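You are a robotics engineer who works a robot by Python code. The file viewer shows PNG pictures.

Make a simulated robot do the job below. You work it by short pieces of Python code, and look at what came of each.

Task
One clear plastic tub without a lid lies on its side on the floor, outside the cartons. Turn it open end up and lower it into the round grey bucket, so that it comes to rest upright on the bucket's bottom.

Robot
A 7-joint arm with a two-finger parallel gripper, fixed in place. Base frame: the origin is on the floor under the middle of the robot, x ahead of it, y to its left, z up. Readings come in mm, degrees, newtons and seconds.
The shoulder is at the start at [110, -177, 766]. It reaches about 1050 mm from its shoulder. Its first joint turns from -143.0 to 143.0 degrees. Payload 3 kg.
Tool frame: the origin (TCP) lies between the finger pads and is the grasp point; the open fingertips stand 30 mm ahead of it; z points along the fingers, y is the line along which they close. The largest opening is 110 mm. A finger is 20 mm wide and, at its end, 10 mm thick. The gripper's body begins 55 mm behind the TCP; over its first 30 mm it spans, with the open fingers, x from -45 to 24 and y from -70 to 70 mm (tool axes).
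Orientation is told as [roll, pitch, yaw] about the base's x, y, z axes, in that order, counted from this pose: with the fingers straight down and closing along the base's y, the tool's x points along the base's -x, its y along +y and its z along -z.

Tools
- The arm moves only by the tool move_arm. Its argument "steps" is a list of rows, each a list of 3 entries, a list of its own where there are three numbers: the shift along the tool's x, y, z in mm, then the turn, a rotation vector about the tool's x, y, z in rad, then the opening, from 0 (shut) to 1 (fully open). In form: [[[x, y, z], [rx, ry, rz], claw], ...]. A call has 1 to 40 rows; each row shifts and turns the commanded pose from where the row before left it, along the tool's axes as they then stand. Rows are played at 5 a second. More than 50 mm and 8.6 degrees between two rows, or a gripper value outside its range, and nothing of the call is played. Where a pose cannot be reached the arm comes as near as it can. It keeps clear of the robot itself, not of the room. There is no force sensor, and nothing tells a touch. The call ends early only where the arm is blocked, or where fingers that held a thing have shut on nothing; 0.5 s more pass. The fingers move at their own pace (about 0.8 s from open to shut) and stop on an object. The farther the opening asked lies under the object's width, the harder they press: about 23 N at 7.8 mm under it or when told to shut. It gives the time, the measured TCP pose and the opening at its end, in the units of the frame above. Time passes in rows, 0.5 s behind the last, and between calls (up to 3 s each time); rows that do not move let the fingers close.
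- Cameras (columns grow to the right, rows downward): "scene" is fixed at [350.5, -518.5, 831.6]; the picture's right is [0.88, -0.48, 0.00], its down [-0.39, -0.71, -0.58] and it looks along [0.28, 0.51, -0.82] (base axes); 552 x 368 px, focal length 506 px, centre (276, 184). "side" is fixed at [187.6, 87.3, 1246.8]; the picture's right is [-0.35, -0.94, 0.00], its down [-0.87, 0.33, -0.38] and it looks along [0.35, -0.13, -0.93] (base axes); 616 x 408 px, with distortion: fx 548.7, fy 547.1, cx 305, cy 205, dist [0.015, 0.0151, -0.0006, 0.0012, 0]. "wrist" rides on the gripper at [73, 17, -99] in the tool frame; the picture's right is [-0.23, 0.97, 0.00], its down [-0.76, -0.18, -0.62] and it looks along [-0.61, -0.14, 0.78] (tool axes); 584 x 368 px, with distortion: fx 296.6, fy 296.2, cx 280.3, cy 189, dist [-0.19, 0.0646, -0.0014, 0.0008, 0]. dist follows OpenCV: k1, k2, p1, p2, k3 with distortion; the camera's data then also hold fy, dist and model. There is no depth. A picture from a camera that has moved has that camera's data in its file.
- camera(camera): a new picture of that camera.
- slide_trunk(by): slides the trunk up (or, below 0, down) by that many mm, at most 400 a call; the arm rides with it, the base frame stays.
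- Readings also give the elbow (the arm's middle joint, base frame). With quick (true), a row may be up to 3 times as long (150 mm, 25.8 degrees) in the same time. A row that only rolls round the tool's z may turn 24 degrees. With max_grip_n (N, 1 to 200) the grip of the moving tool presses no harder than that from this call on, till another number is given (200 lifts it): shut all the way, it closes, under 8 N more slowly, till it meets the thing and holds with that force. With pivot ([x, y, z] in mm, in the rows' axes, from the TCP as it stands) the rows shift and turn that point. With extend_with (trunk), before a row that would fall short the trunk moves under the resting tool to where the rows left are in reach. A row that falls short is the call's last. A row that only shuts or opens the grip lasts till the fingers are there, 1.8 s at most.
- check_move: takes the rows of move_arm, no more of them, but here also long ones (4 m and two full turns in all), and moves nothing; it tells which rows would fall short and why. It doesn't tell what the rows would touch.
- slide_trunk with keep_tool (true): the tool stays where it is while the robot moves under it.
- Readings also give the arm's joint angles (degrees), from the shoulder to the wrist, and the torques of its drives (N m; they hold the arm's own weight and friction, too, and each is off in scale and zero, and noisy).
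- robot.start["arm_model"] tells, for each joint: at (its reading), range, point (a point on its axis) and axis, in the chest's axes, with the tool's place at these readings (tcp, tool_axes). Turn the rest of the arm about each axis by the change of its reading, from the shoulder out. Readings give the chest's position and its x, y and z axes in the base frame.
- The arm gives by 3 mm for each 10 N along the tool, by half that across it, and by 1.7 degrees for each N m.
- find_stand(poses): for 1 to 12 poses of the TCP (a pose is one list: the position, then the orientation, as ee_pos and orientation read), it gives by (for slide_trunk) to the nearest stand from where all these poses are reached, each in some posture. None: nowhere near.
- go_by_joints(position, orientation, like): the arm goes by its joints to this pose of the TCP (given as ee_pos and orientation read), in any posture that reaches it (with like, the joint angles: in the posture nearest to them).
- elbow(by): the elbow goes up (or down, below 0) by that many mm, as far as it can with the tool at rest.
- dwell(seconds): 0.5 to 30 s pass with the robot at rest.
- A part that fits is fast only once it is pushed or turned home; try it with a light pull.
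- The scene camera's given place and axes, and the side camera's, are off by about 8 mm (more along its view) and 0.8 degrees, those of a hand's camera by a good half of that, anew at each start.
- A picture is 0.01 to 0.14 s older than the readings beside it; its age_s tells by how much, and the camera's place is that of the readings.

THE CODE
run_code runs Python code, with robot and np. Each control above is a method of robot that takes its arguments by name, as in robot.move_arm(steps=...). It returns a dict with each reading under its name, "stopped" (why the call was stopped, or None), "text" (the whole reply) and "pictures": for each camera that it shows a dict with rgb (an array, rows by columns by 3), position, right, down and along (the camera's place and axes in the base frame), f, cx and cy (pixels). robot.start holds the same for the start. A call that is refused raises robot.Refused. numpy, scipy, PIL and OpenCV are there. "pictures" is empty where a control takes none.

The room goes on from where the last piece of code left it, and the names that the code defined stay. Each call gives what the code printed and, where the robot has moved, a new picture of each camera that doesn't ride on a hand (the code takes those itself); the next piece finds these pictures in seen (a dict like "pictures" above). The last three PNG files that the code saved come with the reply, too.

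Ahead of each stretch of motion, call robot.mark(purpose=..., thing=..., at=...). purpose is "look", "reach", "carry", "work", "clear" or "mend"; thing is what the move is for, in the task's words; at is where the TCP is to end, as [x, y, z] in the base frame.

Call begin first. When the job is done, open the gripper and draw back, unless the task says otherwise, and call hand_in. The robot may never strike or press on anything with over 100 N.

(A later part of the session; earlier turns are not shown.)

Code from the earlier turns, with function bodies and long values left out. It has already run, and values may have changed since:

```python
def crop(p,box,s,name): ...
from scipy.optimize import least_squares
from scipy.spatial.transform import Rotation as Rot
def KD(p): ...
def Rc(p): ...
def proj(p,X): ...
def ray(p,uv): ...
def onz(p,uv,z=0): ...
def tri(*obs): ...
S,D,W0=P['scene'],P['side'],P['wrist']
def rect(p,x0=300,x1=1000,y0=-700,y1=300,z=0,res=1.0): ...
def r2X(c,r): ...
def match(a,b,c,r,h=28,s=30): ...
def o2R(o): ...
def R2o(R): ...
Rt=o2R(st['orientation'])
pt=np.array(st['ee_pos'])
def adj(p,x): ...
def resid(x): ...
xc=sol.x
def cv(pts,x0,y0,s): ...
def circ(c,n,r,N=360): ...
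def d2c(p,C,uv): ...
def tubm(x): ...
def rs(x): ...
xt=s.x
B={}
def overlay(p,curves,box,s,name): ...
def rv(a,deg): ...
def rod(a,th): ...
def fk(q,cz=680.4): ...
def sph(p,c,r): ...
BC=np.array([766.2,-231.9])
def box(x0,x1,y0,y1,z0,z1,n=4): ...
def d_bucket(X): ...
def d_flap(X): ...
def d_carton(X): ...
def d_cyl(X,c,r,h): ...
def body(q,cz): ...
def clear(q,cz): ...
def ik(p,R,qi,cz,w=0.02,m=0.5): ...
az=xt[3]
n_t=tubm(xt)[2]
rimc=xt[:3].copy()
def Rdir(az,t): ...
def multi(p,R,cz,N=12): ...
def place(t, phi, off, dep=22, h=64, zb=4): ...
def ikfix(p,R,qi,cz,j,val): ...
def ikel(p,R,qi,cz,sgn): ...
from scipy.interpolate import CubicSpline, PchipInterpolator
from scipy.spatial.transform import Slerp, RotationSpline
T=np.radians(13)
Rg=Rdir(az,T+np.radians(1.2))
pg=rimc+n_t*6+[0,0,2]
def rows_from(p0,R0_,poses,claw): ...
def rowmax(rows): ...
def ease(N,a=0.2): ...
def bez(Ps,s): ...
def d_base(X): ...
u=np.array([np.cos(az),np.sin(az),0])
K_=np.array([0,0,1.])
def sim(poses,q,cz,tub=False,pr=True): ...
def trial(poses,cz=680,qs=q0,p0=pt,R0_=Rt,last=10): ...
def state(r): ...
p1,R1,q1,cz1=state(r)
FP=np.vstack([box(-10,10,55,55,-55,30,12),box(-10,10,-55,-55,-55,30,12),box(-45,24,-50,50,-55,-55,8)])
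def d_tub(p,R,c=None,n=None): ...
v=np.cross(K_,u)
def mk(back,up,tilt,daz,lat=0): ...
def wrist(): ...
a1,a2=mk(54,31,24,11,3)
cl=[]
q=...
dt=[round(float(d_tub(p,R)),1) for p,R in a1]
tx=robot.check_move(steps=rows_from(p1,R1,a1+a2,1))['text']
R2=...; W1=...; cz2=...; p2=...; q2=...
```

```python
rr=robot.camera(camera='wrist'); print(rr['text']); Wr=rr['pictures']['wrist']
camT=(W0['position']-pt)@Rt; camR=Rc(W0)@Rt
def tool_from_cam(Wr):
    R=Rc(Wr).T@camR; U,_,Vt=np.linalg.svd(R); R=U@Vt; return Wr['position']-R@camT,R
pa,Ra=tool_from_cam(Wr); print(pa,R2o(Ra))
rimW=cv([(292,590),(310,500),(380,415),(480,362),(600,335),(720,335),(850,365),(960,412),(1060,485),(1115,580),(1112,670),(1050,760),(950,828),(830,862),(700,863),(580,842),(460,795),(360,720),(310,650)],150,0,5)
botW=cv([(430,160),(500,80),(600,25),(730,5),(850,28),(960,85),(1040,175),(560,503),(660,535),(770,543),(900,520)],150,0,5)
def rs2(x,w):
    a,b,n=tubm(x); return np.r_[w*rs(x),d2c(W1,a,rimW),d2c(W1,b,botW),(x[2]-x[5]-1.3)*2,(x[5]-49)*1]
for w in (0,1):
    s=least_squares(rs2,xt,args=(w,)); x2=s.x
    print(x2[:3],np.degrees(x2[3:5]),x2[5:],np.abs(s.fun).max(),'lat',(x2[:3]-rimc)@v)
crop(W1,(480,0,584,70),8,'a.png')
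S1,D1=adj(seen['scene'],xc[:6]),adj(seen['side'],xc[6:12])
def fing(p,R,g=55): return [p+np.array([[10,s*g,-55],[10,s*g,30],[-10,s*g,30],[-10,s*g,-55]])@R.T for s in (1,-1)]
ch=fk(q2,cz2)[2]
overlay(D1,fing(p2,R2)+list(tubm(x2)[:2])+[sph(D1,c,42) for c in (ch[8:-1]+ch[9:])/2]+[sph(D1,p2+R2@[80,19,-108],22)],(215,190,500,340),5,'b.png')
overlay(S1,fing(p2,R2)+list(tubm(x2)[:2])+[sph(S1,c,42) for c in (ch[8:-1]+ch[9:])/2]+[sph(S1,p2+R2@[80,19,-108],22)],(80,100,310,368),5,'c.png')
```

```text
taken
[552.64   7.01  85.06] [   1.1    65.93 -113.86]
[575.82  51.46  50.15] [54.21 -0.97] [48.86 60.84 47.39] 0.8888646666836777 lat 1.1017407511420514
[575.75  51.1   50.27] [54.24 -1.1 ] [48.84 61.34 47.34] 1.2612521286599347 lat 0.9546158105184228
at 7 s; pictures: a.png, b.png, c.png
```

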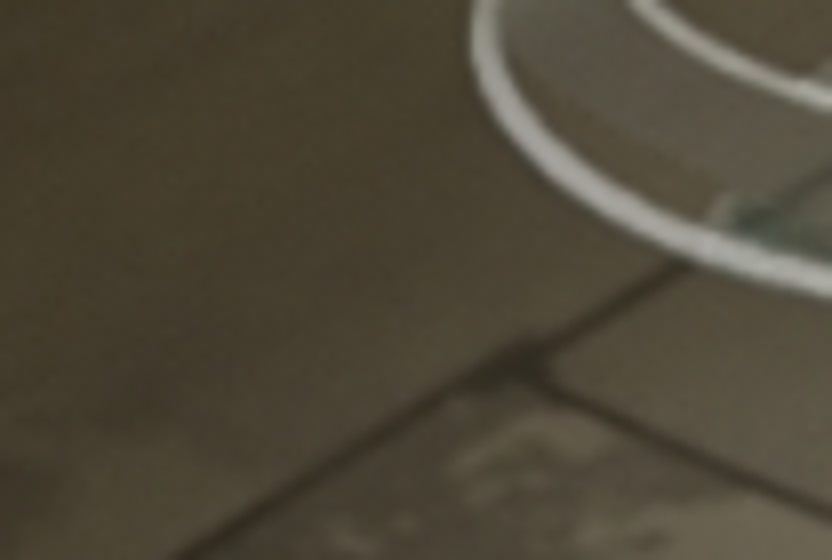

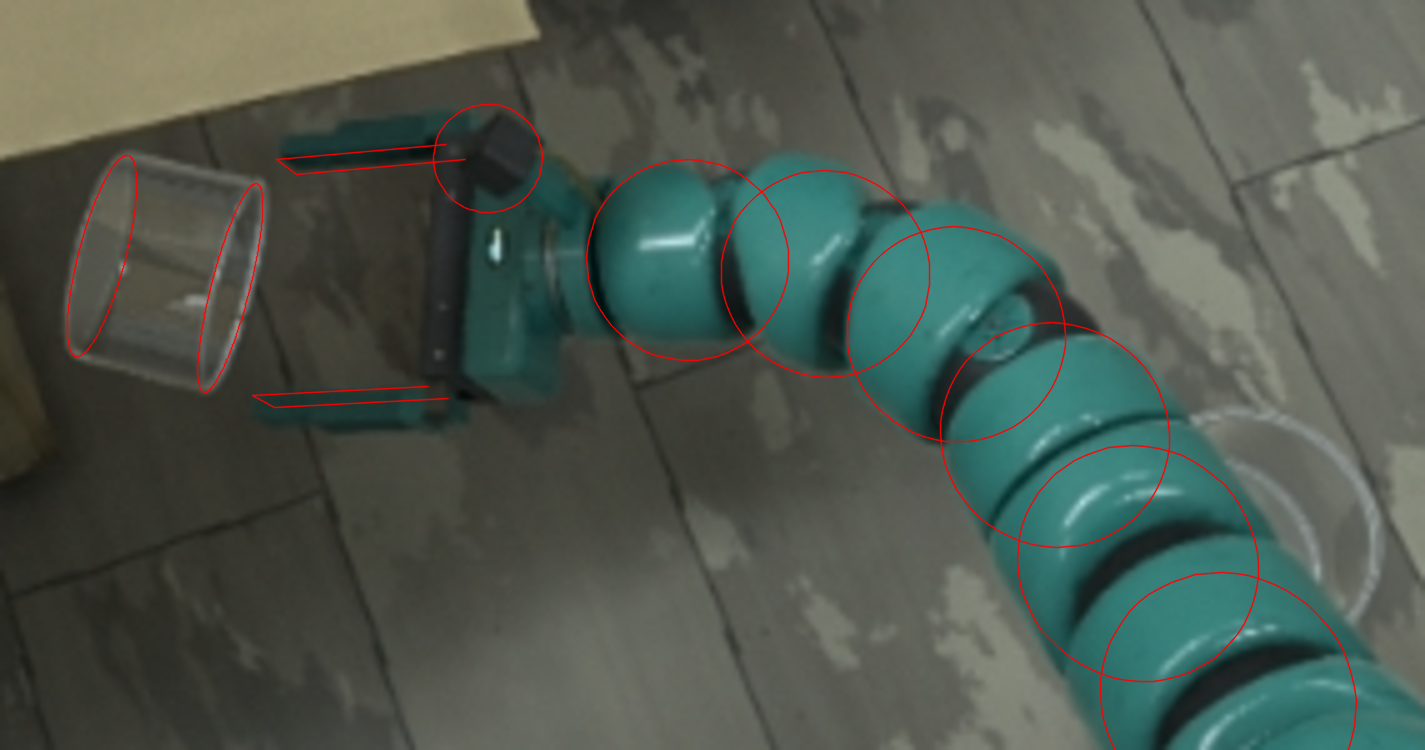

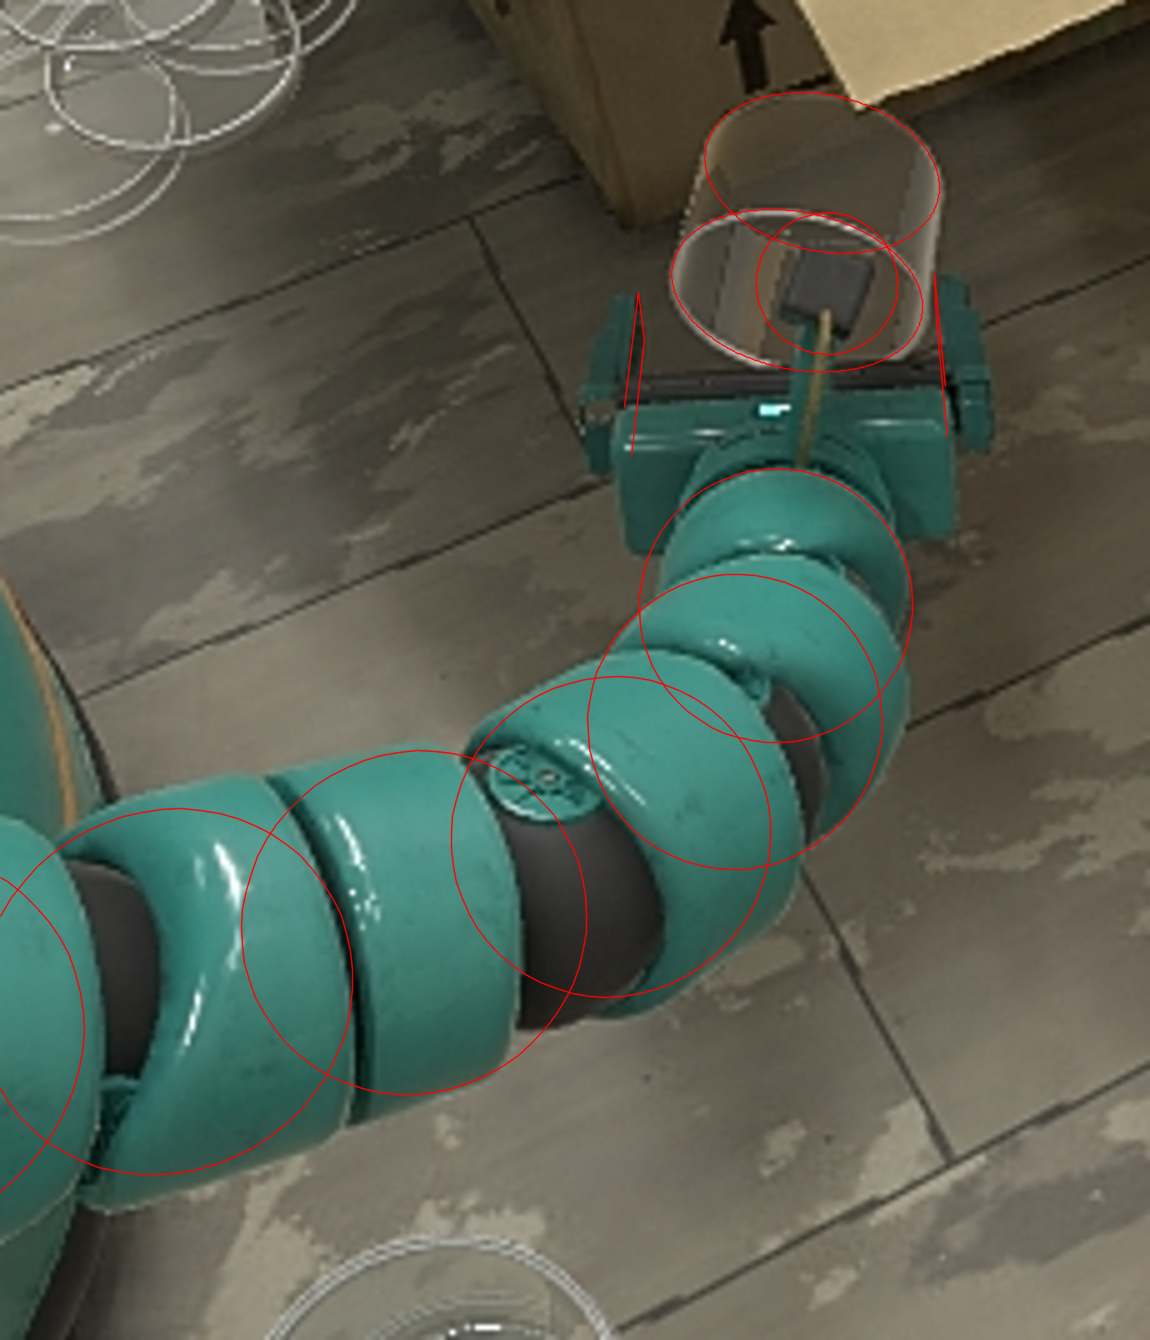

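```python
xt2=x2.copy(); rimc=np.array([575.8,51.3,50.2]); n_t=tubm(xt2)[2]
pg=rimc+n_t*7+[0,0,0.5]
pm=p2*0.65+pa*0.35; Rm=Slerp([0,1],Rot.from_matrix([R2,Ra]))(0.35).as_matrix()
sl=Slerp([0,1],Rot.from_matrix([Rm,Rg]))
a2=[(bez([pm,pg-u*24+K_*15-v*0.5,pg],s),sl(s).as_matrix()) for s in ease(7,0.35)]
print([round(float(d_tub(p,R)),1) for p,R in a2]); sim(a2,q2,cz2)
rows=rows_from(pm,Rm,a2,1); tx=robot.check_move(steps=rows)['text']; print(tx)
if tx.startswith('every'):
    r=robot.move_arm(steps=rows); print(r['text']); print('cmd',pg,R2o(Rg))
    p3,R3,q3,cz3=state(r); print(clear(q3,cz3))
    W2=wrist(); overlay(W2,tubm(xt2)[:2],(0,0,584,368),2,'a.png')
```

```text
[12.5, 7.0, 4.7, 4.2, 4.3, 4.8, 5.0]
[554.  11.  81.] [ -7.   3.   6.  14.  88. -19.  75.] 0.0 [118, 80, 81, 60, 48, 43] 
[558.  18.  77.] [ -6.   3.   5.  14.  90. -19.  72.] 0.0 [123, 88, 71, 54, 46, 39] 
[564.  29.  70.] [ -4.   4.   3.  12.  92. -18.  66.] 0.0 [130, 99, 57, 44, 47, 34] 
[569.  40.  63.] [ -2.   4.   1.  11.  95. -18.  59.] 0.0 [136, 110, 45, 35, 50, 32] 
[575.  49.  56.] [  0.   5.  -1.   8.  99. -18.  51.] 0.0 [141, 120, 35, 26, 55, 33] 
[578.  55.  52.] [  2.   6.  -2.   7. 102. -18.  44.] 0.0 [144, 128, 28, 21, 60, 36] 
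[580.  57.  51.] [  3.   6.  -2.   6. 104. -18.  41.] 0.0 [145, 130, 25, 18, 62, 39] 
every row is in reach
time: 8.8
ee_pos: [579.4, 58.3, 51.0]
orientation: [-1.1, 75.9, -126.5]
finger_gap: 109.8
joint angles: [6.2, 6.3, -3.6, 5.9, 100.2, -17.9, 41.4]
joint torques: [-0.56, 12.55, -3.92, 5.02, 0.67, -0.91, -0.01]
elbow: [295.7, -161.0, 260.1]
joints allow a turn about the tool's z of: [130.0, -210.0]
trunk travel left (down, up): [-130.0, 760.0]
chest position: [0.7, -1.2, 738.5]
chest axes: [[1.0, 0.0, -0.0012], [0.0, 1.0, 0.0011], [0.0012, -0.0011, 1.0]]
cmd [579.89  56.98  50.57] [   0.     75.8  -125.72]
{'bucket': 147, 'flap': 130, 'carton': 24, 'floor': 19, 'stack': 63, 'base': 39}
at 9 s; pictures: scene, side, a.png
```

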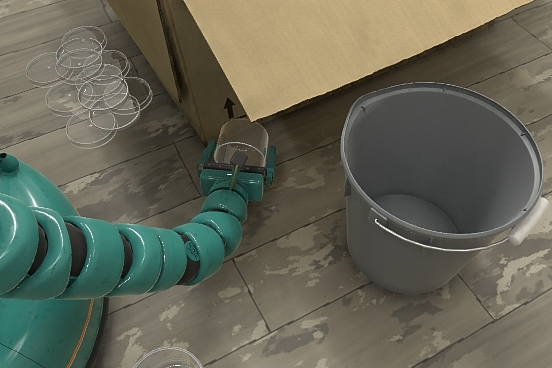

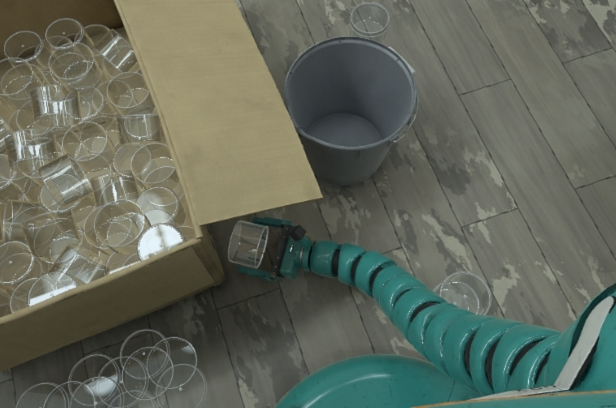

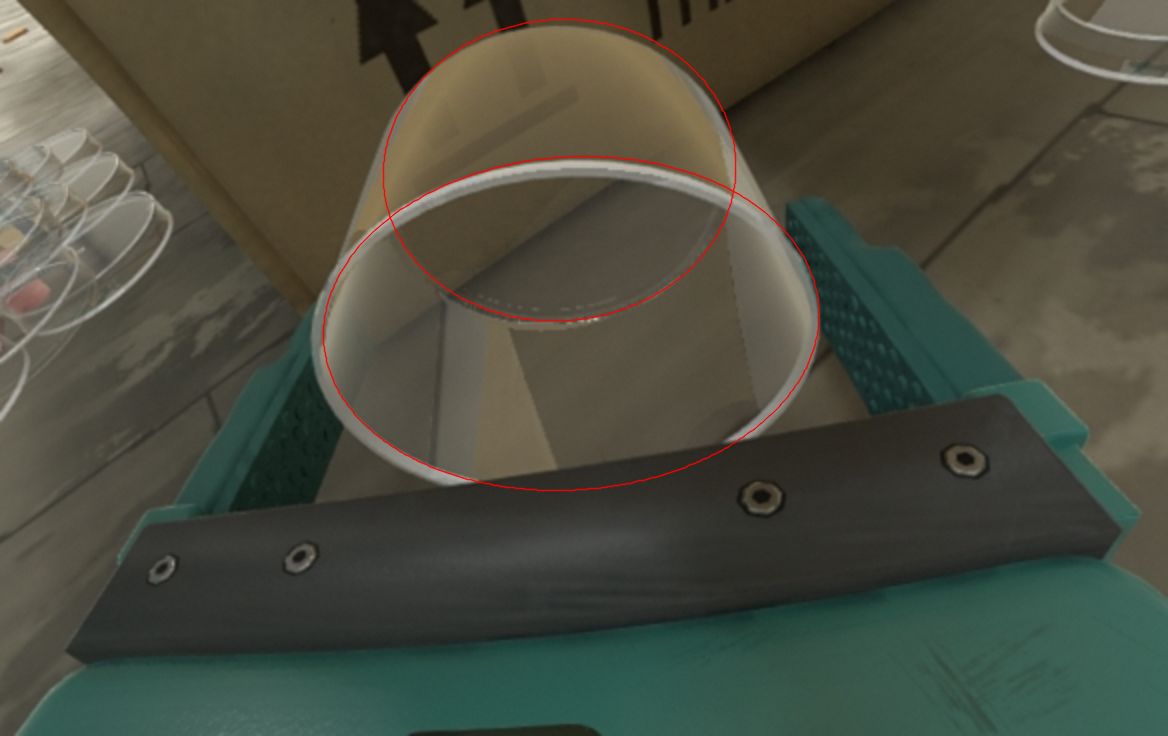

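```python
r=robot.move_arm(steps=[[[0,0,0],[0,0,0],0]],max_grip_n=13); print(r['text'])
p4,R4,q4,cz4=state(r)
W3=wrist(); overlay(W3,tubm(xt2)[:2],(0,0,584,368),2,'a.png'); crop(W3,(140,0,430,260),5,'b.png')
```

```text
time: 10.1
ee_pos: [579.3, 58.2, 51.2]
orientation: [-1.1, 75.9, -126.8]
finger_gap: 97.2
joint angles: [6.3, 6.2, -3.6, 6.0, 100.2, -17.8, 41.6]
joint torques: [-0.09, 13.33, -4.45, 4.78, 0.78, -1.01, -0.02]
elbow: [292.6, -160.8, 261.3]
joints allow a turn about the tool's z of: [130.0, -210.0]
trunk travel left (down, up): [-130.0, 760.0]
chest position: [0.7, -1.2, 738.5]
chest axes: [[1.0, 0.0, -0.0012], [0.0, 1.0, 0.0011], [0.0012, -0.0011, 1.0]]
at 10 s; pictures: scene, side, a.png, b.png
```

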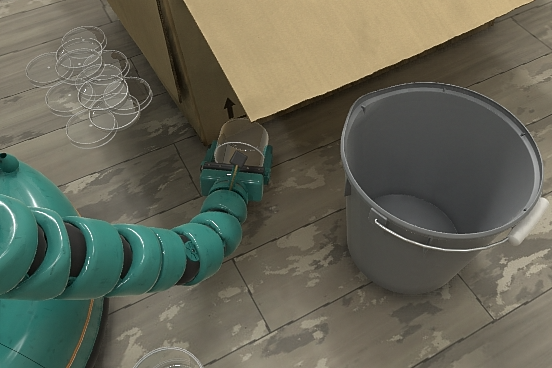

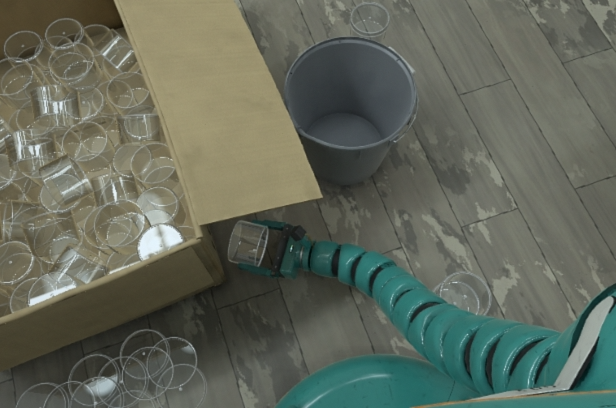

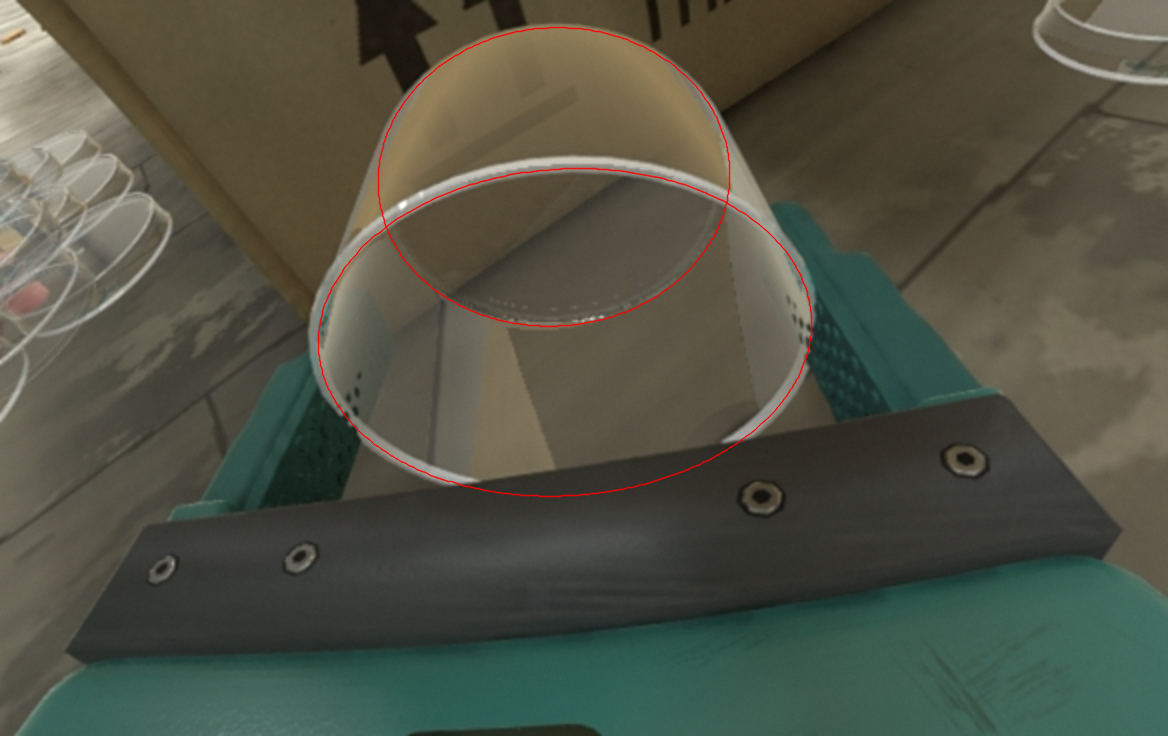

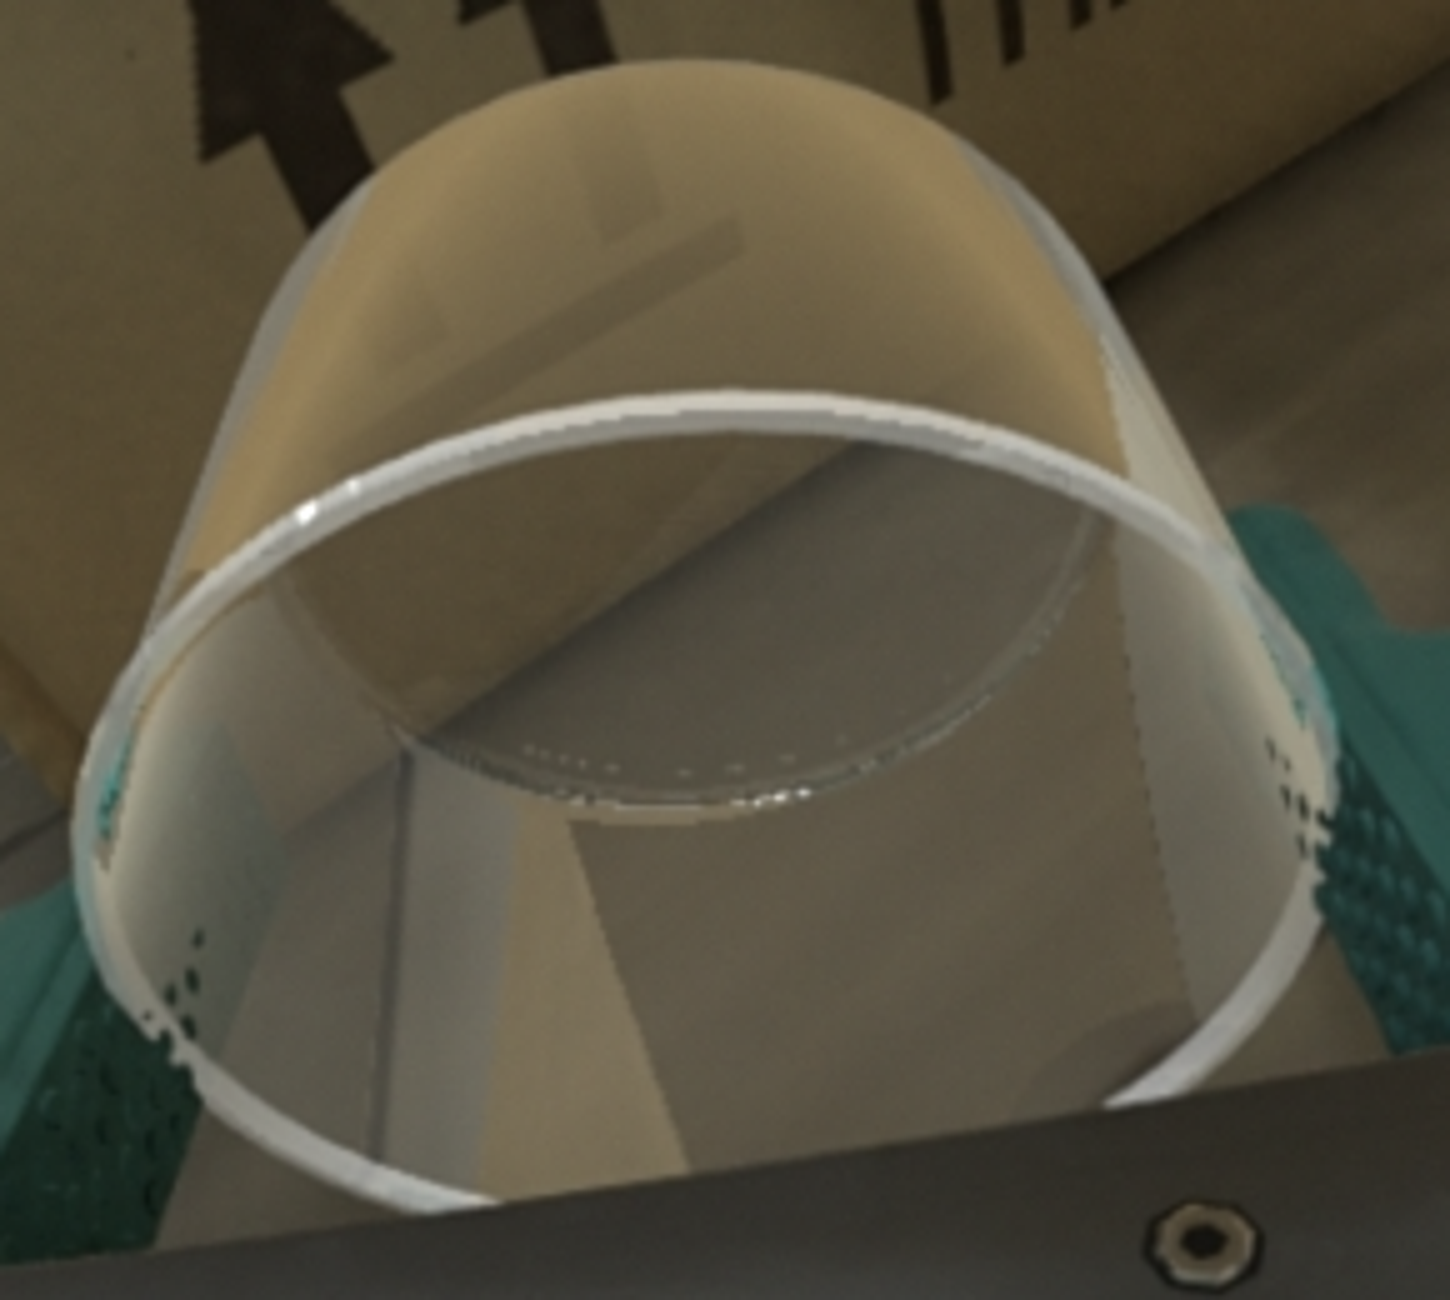

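```python
WT=dict(W0); WT['position']=camT; WT['right'],WT['down'],WT['along']=camR; WT=adj(WT,xc[12:])
def tubT(x):
    n=np.array([np.sin(x[3]),np.sin(x[4]),0.]); n[2]=np.sqrt(1-n@n)
    return circ(x[:3],n,48.85),circ(x[:3]+n*61,n,47.35),n
def fitT(rim,bot,x0):
    s=least_squares(lambda x:np.r_[d2c(WT,tubT(x)[0],rim),d2c(WT,tubT(x)[1],bot)],x0); print('in tool',s.x[:3],np.degrees(s.x[3:]),np.abs(s.fun).max()); return s.x
xT=fitT(cv([(88,850),(130,690),(220,580),(350,492),(520,432),(730,408),(930,435),(1100,495),(1220,570),(1310,690),(1318,820),(1290,950),(1190,1060),(420,1190),(300,1140),(200,1070),(120,970)],140,0,5),
        cv([(330,228),(420,142),(550,80),(700,58),(850,88),(970,152),(450,755),(580,798),(780,797),(930,735),(1040,635)],140,0,5),[0,0,-7,0.22,0])
TP=np.vstack([c[::15] for c in tubT(xT)[:2]])
pp,Rp=place(T,np.radians(-5),27,dep=7,h=62); ph=np.r_[BC+[20,-2],350]
def mk3(N=32):
    Rb=Rdir(az+np.radians(10),np.radians(27)); sl=Slerp([0,1],Rot.from_matrix([Rb,Rp]))
    wp=np.array([p4,p4-u*18+K_*27,[548,8,108],[516,-85,172],[503,-175,262],[550,-220,348],[660,-232,372],ph])
    Rs=[R4,Rdir(az+np.radians(5),np.radians(19.5)),Rb]+[sl(s).as_matrix() for s in (0.22,0.47,0.70,0.90,1.0)]
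    sc=np.r_[0,np.cumsum(np.linalg.norm(np.diff(wp,axis=0),axis=1))]; sc/=sc[-1]
    c=CubicSpline(sc,wp,bc_type='natural'); rsx=RotationSpline(sc,Rot.from_matrix(Rs))
    return [(c(s),rsx(s).as_matrix()) for s in ease(N)]
A3=mk3(); sim(A3,q4,cz4,True)
rows=rows_from(p4,R4,A3,0); print(rowmax(rows),robot.check_move(steps=rows)['text'])
```

```text
in tool [-2.43 -0.39 -5.8 ] [13.13  0.49] 1.8599586463456588
[578.  57.  54.] [  5.   6.  -3.   7.  98. -18.  45.] 0.0 [145, 126, 26, 22, 62, 34] {'bucket': 188, 'flap': 221, 'floor': 4}
[576.  54.  61.] [  3.   5.  -2.   9.  95. -18.  52.] 0.0 [143, 118, 30, 30, 60, 29] {'bucket': 186, 'flap': 214, 'floor': 9}
[572.  49.  70.] [ -0.   4.  -1.  11.  91. -18.  62.] 0.0 [138, 105, 36, 42, 59, 26] {'bucket': 183, 'flap': 203, 'floor': 17}
[567.  41.  82.] [ -3.   3.   1.  14.  86. -18.  72.] 0.0 [132, 89, 45, 57, 58, 27] {'bucket': 179, 'flap': 191, 'floor': 26}
[559.  28.  94.] [ -6.   2.   4.  16.  83. -18.  82.] 0.0 [126, 72, 60, 73, 60, 31] {'bucket': 172, 'flap': 176, 'floor': 36}
[549.  10. 107.] [ -7.   1.   6.  18.  80. -19.  90.] 0.0 [116, 54, 82, 84, 66, 39] {'bucket': 163, 'flap': 161, 'floor': 46}
[540. -10. 120.] [ -7.   1.   9.  20.  79. -21.  94.] 0.0 [105, 35, 108, 95, 78, 51] {'bucket': 153, 'flap': 144, 'floor': 57}
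[532. -31. 134.] [ -6.   0.  12.  21.  80. -22.  95.] 0.0 [92, 20, 135, 104, 93, 65] {'bucket': 141, 'flap': 127, 'floor': 69}
[525. -51. 148.] [ -4.   0.  14.  22.  81. -24.  93.] 0.0 [80, 15, 162, 114, 111, 80] {'bucket': 127, 'flap': 110, 'floor': 82}
[520. -72. 162.] [ -2.   0.  16.  23.  82. -25.  90.] 0.0 [69, 23, 189, 123, 126, 96] {'bucket': 115, 'flap': 93, 'floor': 95}
[514. -92. 178.] [  0.   1.  18.  24.  84. -27.  88.] 0.0 [63, 39, 211, 135, 140, 112] {'bucket': 104, 'flap': 77, 'floor': 109}
[ 509. -112.  194.] [  2.   1.  21.  25.  86. -28.  85.] 0.0 [62, 58, 225, 148, 140, 126] {'bucket': 94, 'flap': 66, 'floor': 124}
[ 504. -131.  211.] [  4.   1.  23.  26.  88. -30.  83.] 0.0 [63, 59, 239, 162, 136, 138] {'bucket': 87, 'flap': 59, 'floor': 140}
[ 502. -149.  229.] [  6.   2.  24.  27.  90. -31.  81.] 0.0 [65, 56, 252, 179, 135, 151] {'bucket': 82, 'flap': 59, 'floor': 157}
[ 502. -166.  249.] [  8.   3.  26.  27.  91. -32.  79.] 0.0 [68, 50, 264, 198, 136, 165] {'bucket': 77, 'flap': 61, 'floor': 176}
[ 505. -181.  271.] [  9.   4.  28.  28.  93. -34.  77.] 0.0 [68, 53, 275, 219, 142, 177] {'bucket': 71, 'flap': 54, 'floor': 197}
[ 511. -194.  294.] [ 10.   5.  29.  28.  94. -35.  74.] 0.0 [71, 56, 284, 242, 157, 187] {'bucket': 67, 'flap': 52, 'floor': 220}
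[ 522. -205.  316.] [  9.   7.  30.  29.  95. -36.  71.] 0.0 [74, 65, 291, 264, 174, 197] {'bucket': 63, 'flap': 57, 'floor': 243}
[ 536. -215.  335.] [  7.   8.  31.  28.  94. -37.  67.] 0.0 [79, 77, 297, 285, 196, 208] {'bucket': 50, 'flap': 67, 'floor': 263}
[ 555. -221.  351.] [  4.   9.  32.  28.  92. -38.  62.] 0.0 [83, 87, 301, 303, 221, 217] {'bucket': 39, 'flap': 78, 'floor': 281}
[ 577. -226.  362.] [  0.  10.  32.  27.  87. -39.  55.] 0.0 [84, 93, 303, 317, 247, 224] {'bucket': 36, 'flap': 87, 'floor': 293}
[ 602. -229.  369.] [ -6.  11.  33.  26.  83. -39.  48.] 0.0 [74, 97, 305, 326, 275, 230] {'bucket': 37, 'flap': 93, 'floor': 302}
[ 629. -231.  372.] [-11.  11.  34.  24.  77. -39.  41.] 0.0 [70, 98, 305, 331, 298, 233] {'bucket': 41, 'flap': 96, 'floor': 307}
[ 656. -232.  372.] [-16.  12.  33.  23.  69. -39.  33.] 0.0 [68, 98, 305, 333, 300, 235] {'bucket': 46, 'flap': 99, 'floor': 310}
[ 683. -233.  370.] [-19.  13.  32.  21.  60. -39.  25.] 0.0 [70, 96, 306, 333, 302, 239] {'bucket': 49, 'flap': 100, 'floor': 309}
[ 709. -233.  367.] [-22.  14.  30.  19.  51. -38.  18.] 0.0 [77, 95, 306, 331, 305, 244] {'bucket': 56, 'flap': 101, 'floor': 307}
[ 732. -233.  363.] [-23.  16.  28.  17.  42. -37.  12.] 0.0 [84, 93, 306, 328, 311, 251] {'bucket': 68, 'flap': 102, 'floor': 304}
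[ 750. -234.  359.] [-24.  17.  25.  16.  35. -37.   7.] 0.0 [88, 92, 307, 325, 320, 259] {'bucket': 82, 'flap': 103, 'floor': 301}
[ 765. -234.  355.] [-23.  18.  24.  15.  29. -36.   4.] 0.0 [90, 91, 307, 322, 329, 267] {'bucket': 92, 'flap': 103, 'floor': 298}
[ 776. -234.  352.] [-22.  19.  22.  14.  25. -35.   1.] 0.0 [88, 90, 307, 320, 336, 274] {'bucket': 83, 'flap': 104, 'floor': 296}
[ 783. -234.  351.] [-22.  20.  21.  13.  23. -34.  -0.] 0.0 [85, 90, 307, 319, 341, 279] {'bucket': 76, 'flap': 104, 'floor': 295}
[ 786. -234.  350.] [-21.  20.  20.  13.  22. -34.  -1.] 0.0 [84, 89, 307, 319, 343, 281] {'bucket': 73, 'flap': 104, 'floor': 294}
(np.float64(27.2), np.float64(7.1)) every row is in reach
at 10 s; pictures: scene, side
```

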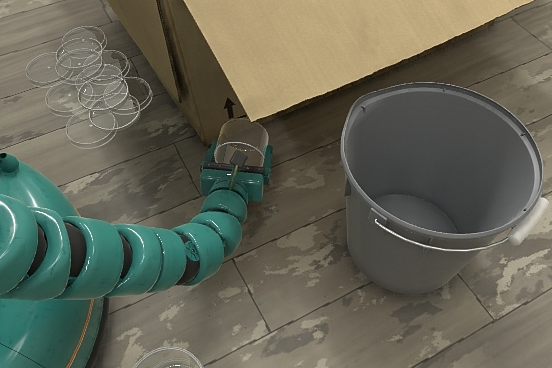

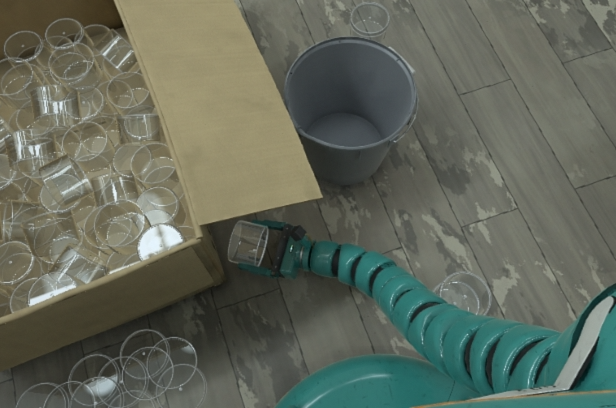

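```python
def mk3(N=32):
    Rb=Rdir(az+np.radians(10),np.radians(26)); sl=Slerp([0,1],Rot.from_matrix([Rb,Rp]))
    wp=np.array([p4,p4-u*19+K_*26,[547,8,102],[511,-85,158],[502,-175,255],[550,-220,346],[660,-232,372],ph])
    Rs=[R4,Rdir(az+np.radians(5),np.radians(19.5)),Rb]+[sl(s).as_matrix() for s in (0.22,0.47,0.70,0.90,1.0)]
    sc=np.r_[0,np.cumsum(np.linalg.norm(np.diff(wp,axis=0),axis=1))]; sc/=sc[-1]
    c=CubicSpline(sc,wp,bc_type='natural'); rsx=RotationSpline(sc,Rot.from_matrix(Rs))
    return [(c(s),rsx(s).as_matrix()) for s in ease(N)]
A3=mk3(); q=q4.copy(); cl=[]
for p,R in A3:
    q,e=ik(p,R,q,cz4,m=0); cl.append(list(clear(q,cz4).values()))
rows=rows_from(p4,R4,A3,0); tx=robot.check_move(steps=rows)['text']; print(np.min(cl,0),rowmax(rows),tx)
if tx.startswith('every') and np.min(cl)>=20:
    robot.mark(purpose='carry',thing='clear plastic tub, open end up, into the round grey bucket',at=[float(a) for a in pp])
    r=robot.move_arm(steps=rows); print(r['text']); print('cmd',ph,R2o(Rp))
    p5,R5,q5,cz5=state(r); print(clear(q5,cz5))
    W4=wrist(); WT['rgb']=W4['rgb']; overlay(WT,tubT(xT)[:2],(0,0,584,368),2,'a.png'); crop(W4,(140,0,430,260),5,'b.png')
    overlay(W4,[circ(B['bot'][:3],[0,0,1],B['bot'][3])],(0,0,584,368),2,'c.png')
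```

```text
[65 27 26 22 57 26] (np.float64(27.3), np.float64(7.2)) every row is in reach
time: 18.0
ee_pos: [787.9, -233.5, 350.5]
orientation: [0.0, -13.0, -4.9]
finger_gap: 97.1
joint angles: [-29.0, 20.4, 25.0, 10.7, 24.1, -32.8, -2.9]
joint torques: [-0.03, 20.33, 5.97, 6.09, -0.04, 0.35, 0.07]
elbow: [518.7, -195.5, 552.5]
joints allow a turn about the tool's z of: [180.0, -170.0]
trunk travel left (down, up): [-130.0, 760.0]
chest position: [2.0, -0.5, 738.8]
chest axes: [[1.0, 0.0, -0.0022], [0.0, 1.0, 0.0013], [0.0022, -0.0013, 1.0]]
cmd [ 786.2 -233.9  350. ] [ -0. -13.  -5.]
{'bucket': 85, 'flap': 89, 'carton': 306, 'floor': 321, 'stack': 359, 'base': 286}
at 18 s; pictures: scene, side, a.png, b.png, c.png
```

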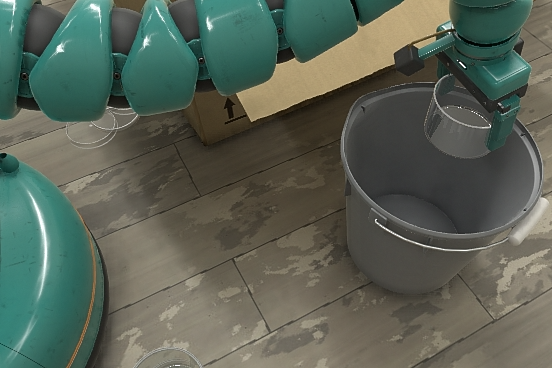

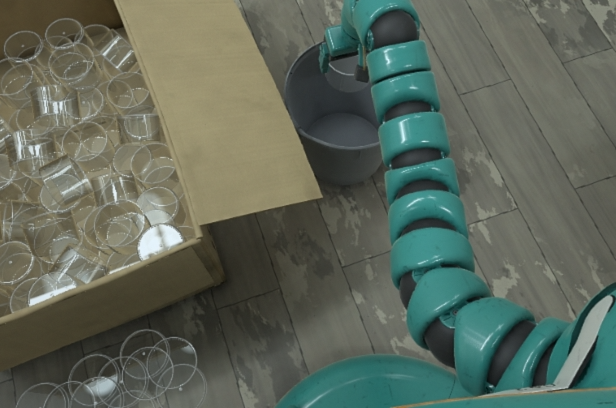

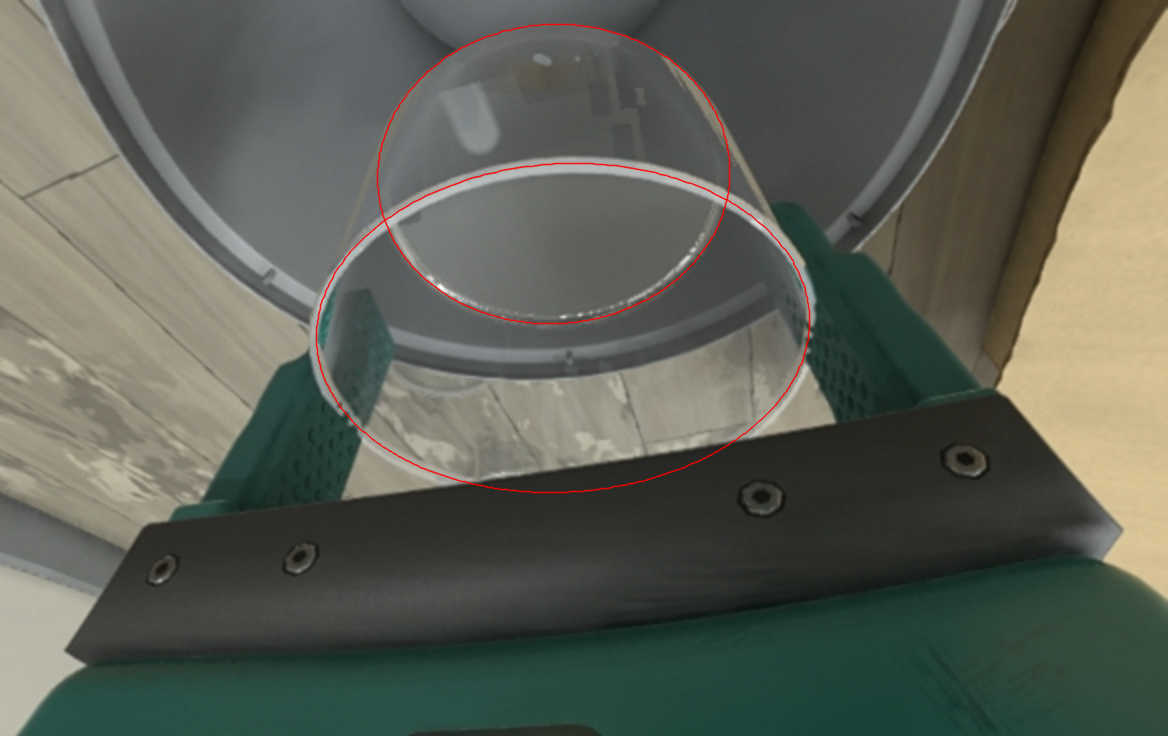

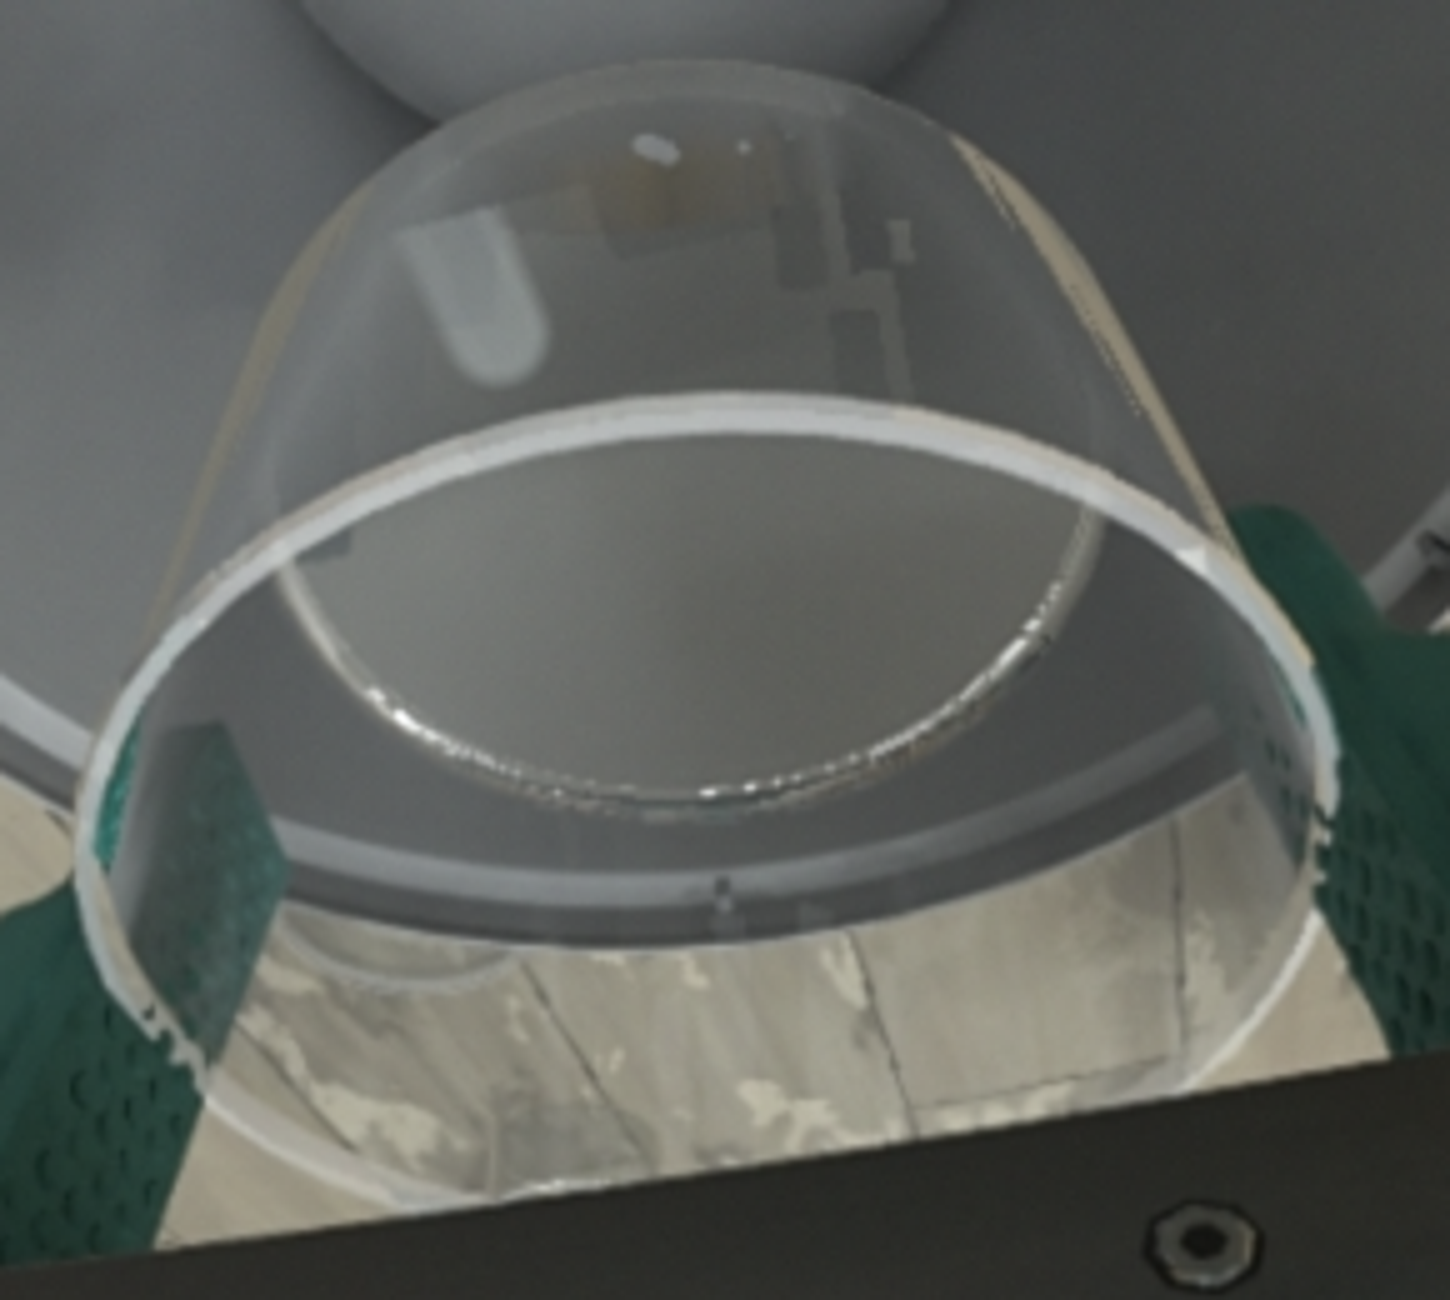

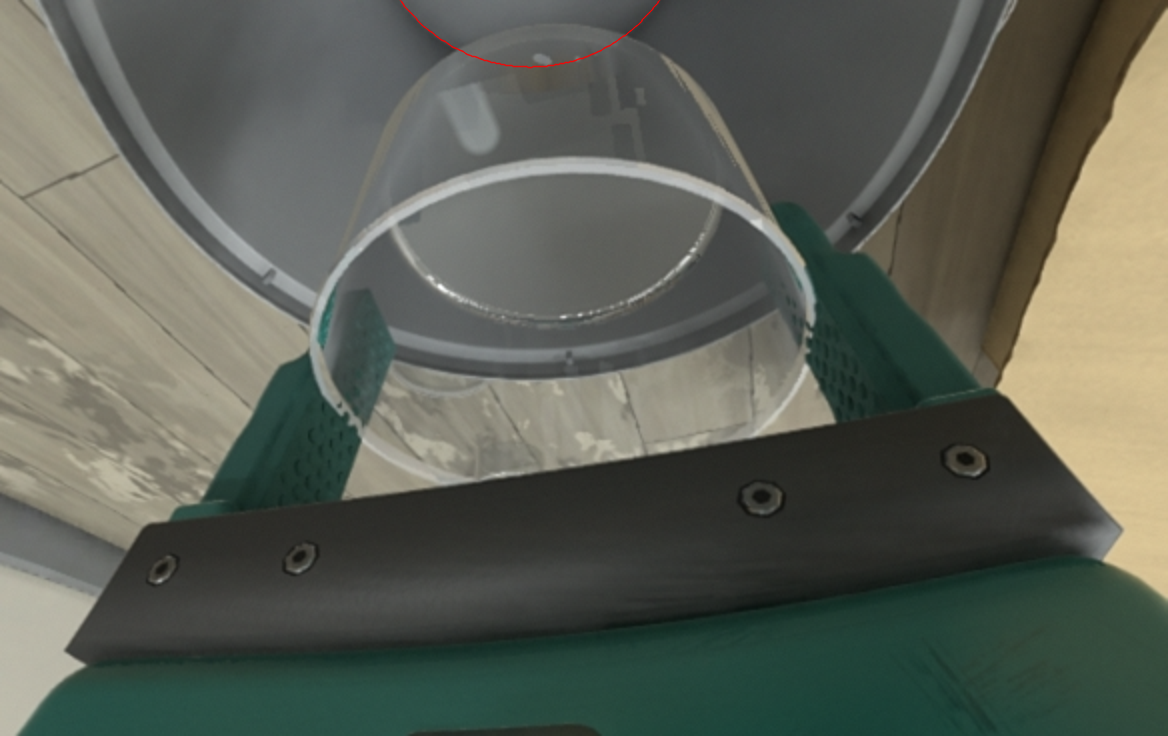

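```python
print([clear(q5,cz5-d)['bucket'] for d in (0,40,80,124)])
r=robot.slide_trunk(by=-124); print(r['text'])
p6,R6,q6,cz6=state(r)
plow=np.r_[pp[:2],72]
sl=Slerp([0,1],Rot.from_matrix([R6,Rp]))
A4=[(bez([p6,plow],s),sl(s).as_matrix()) for s in ease(11,0.3)]
q=q6.copy(); cl=[]
for p,R in A4:
    q,e=ik(p,R,q,cz6,m=0); cl.append(list(clear(q,cz6).values()))
rows=rows_from(p6,R6,A4,0); tx=robot.check_move(steps=rows_from(p6,R6,A4+[(np.r_[pp[:2],54],Rp)],0))['text']; print(np.min(cl,0),rowmax(rows),tx)
if r['stopped'] is None and tx.startswith('every') and np.min(cl)>=15:
    r=robot.move_arm(steps=rows); print(r['text']); print('cmd',plow)
    p7,R7,q7,cz7=state(r); print(clear(q7,cz7))
    W5=wrist(); WT['rgb']=W5['rgb']; overlay(WT,tubT(xT)[:2],(0,0,584,368),2,'a.png'); crop(W5,(0,0,584,300),3,'b.png')
    overlay(W5,[circ(B['bot'][:3],[0,0,1],B['bot'][3])[100:260],circ(B['bot'][:3],[0,0,1],B['bot'][3])[260:]],(0,0,584,368),2,'c.png')
```

```text
[85, 63, 50, 45]
time: 20.0
ee_pos: [785.7, -233.2, 226.8]
orientation: [0.0, -12.9, -4.9]
finger_gap: 97.1
joint angles: [-29.3, 20.5, 25.2, 10.6, 24.0, -32.9, -3.2]
joint torques: [0.58, 19.69, 5.9, 6.48, 0.09, 0.23, 0.0]
elbow: [518.3, -196.2, 434.1]
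trunk travel left (down, up): [-6.0, 884.0]
chest position: [1.1, -0.9, 614.0]
chest axes: [[1.0, 0.0, -0.0022], [0.0, 1.0, 0.0014], [0.0022, -0.0014, 1.0]]
[ 19  78 294  41 221 165] (np.float64(19.3), np.float64(0.0)) every row is in reach
time: 22.6
ee_pos: [794.8, -234.6, 72.1]
orientation: [0.0, -13.0, -4.9]
finger_gap: 97.1
joint angles: [-15.6, 23.1, 13.1, 0.9, 10.8, -20.7, -7.1]
joint torques: [-0.37, 24.05, 2.51, 6.9, 0.12, 0.48, -0.02]
elbow: [545.4, -190.9, 385.5]
joints allow a turn about the tool's z of: [180.0, -180.0]
trunk travel left (down, up): [-6.0, 884.0]
chest position: [1.1, -0.9, 614.1]
chest axes: [[1.0, 0.0, -0.0023], [0.0, 1.0, 0.0014], [0.0023, -0.0014, 1.0]]
cmd [ 793.1  -234.25   72.  ]
{'bucket': 18, 'flap': 97, 'carton': 287, 'floor': 41, 'stack': 255, 'base': 197}
at 23 s; pictures: scene, side, a.png, b.png, c.png
```

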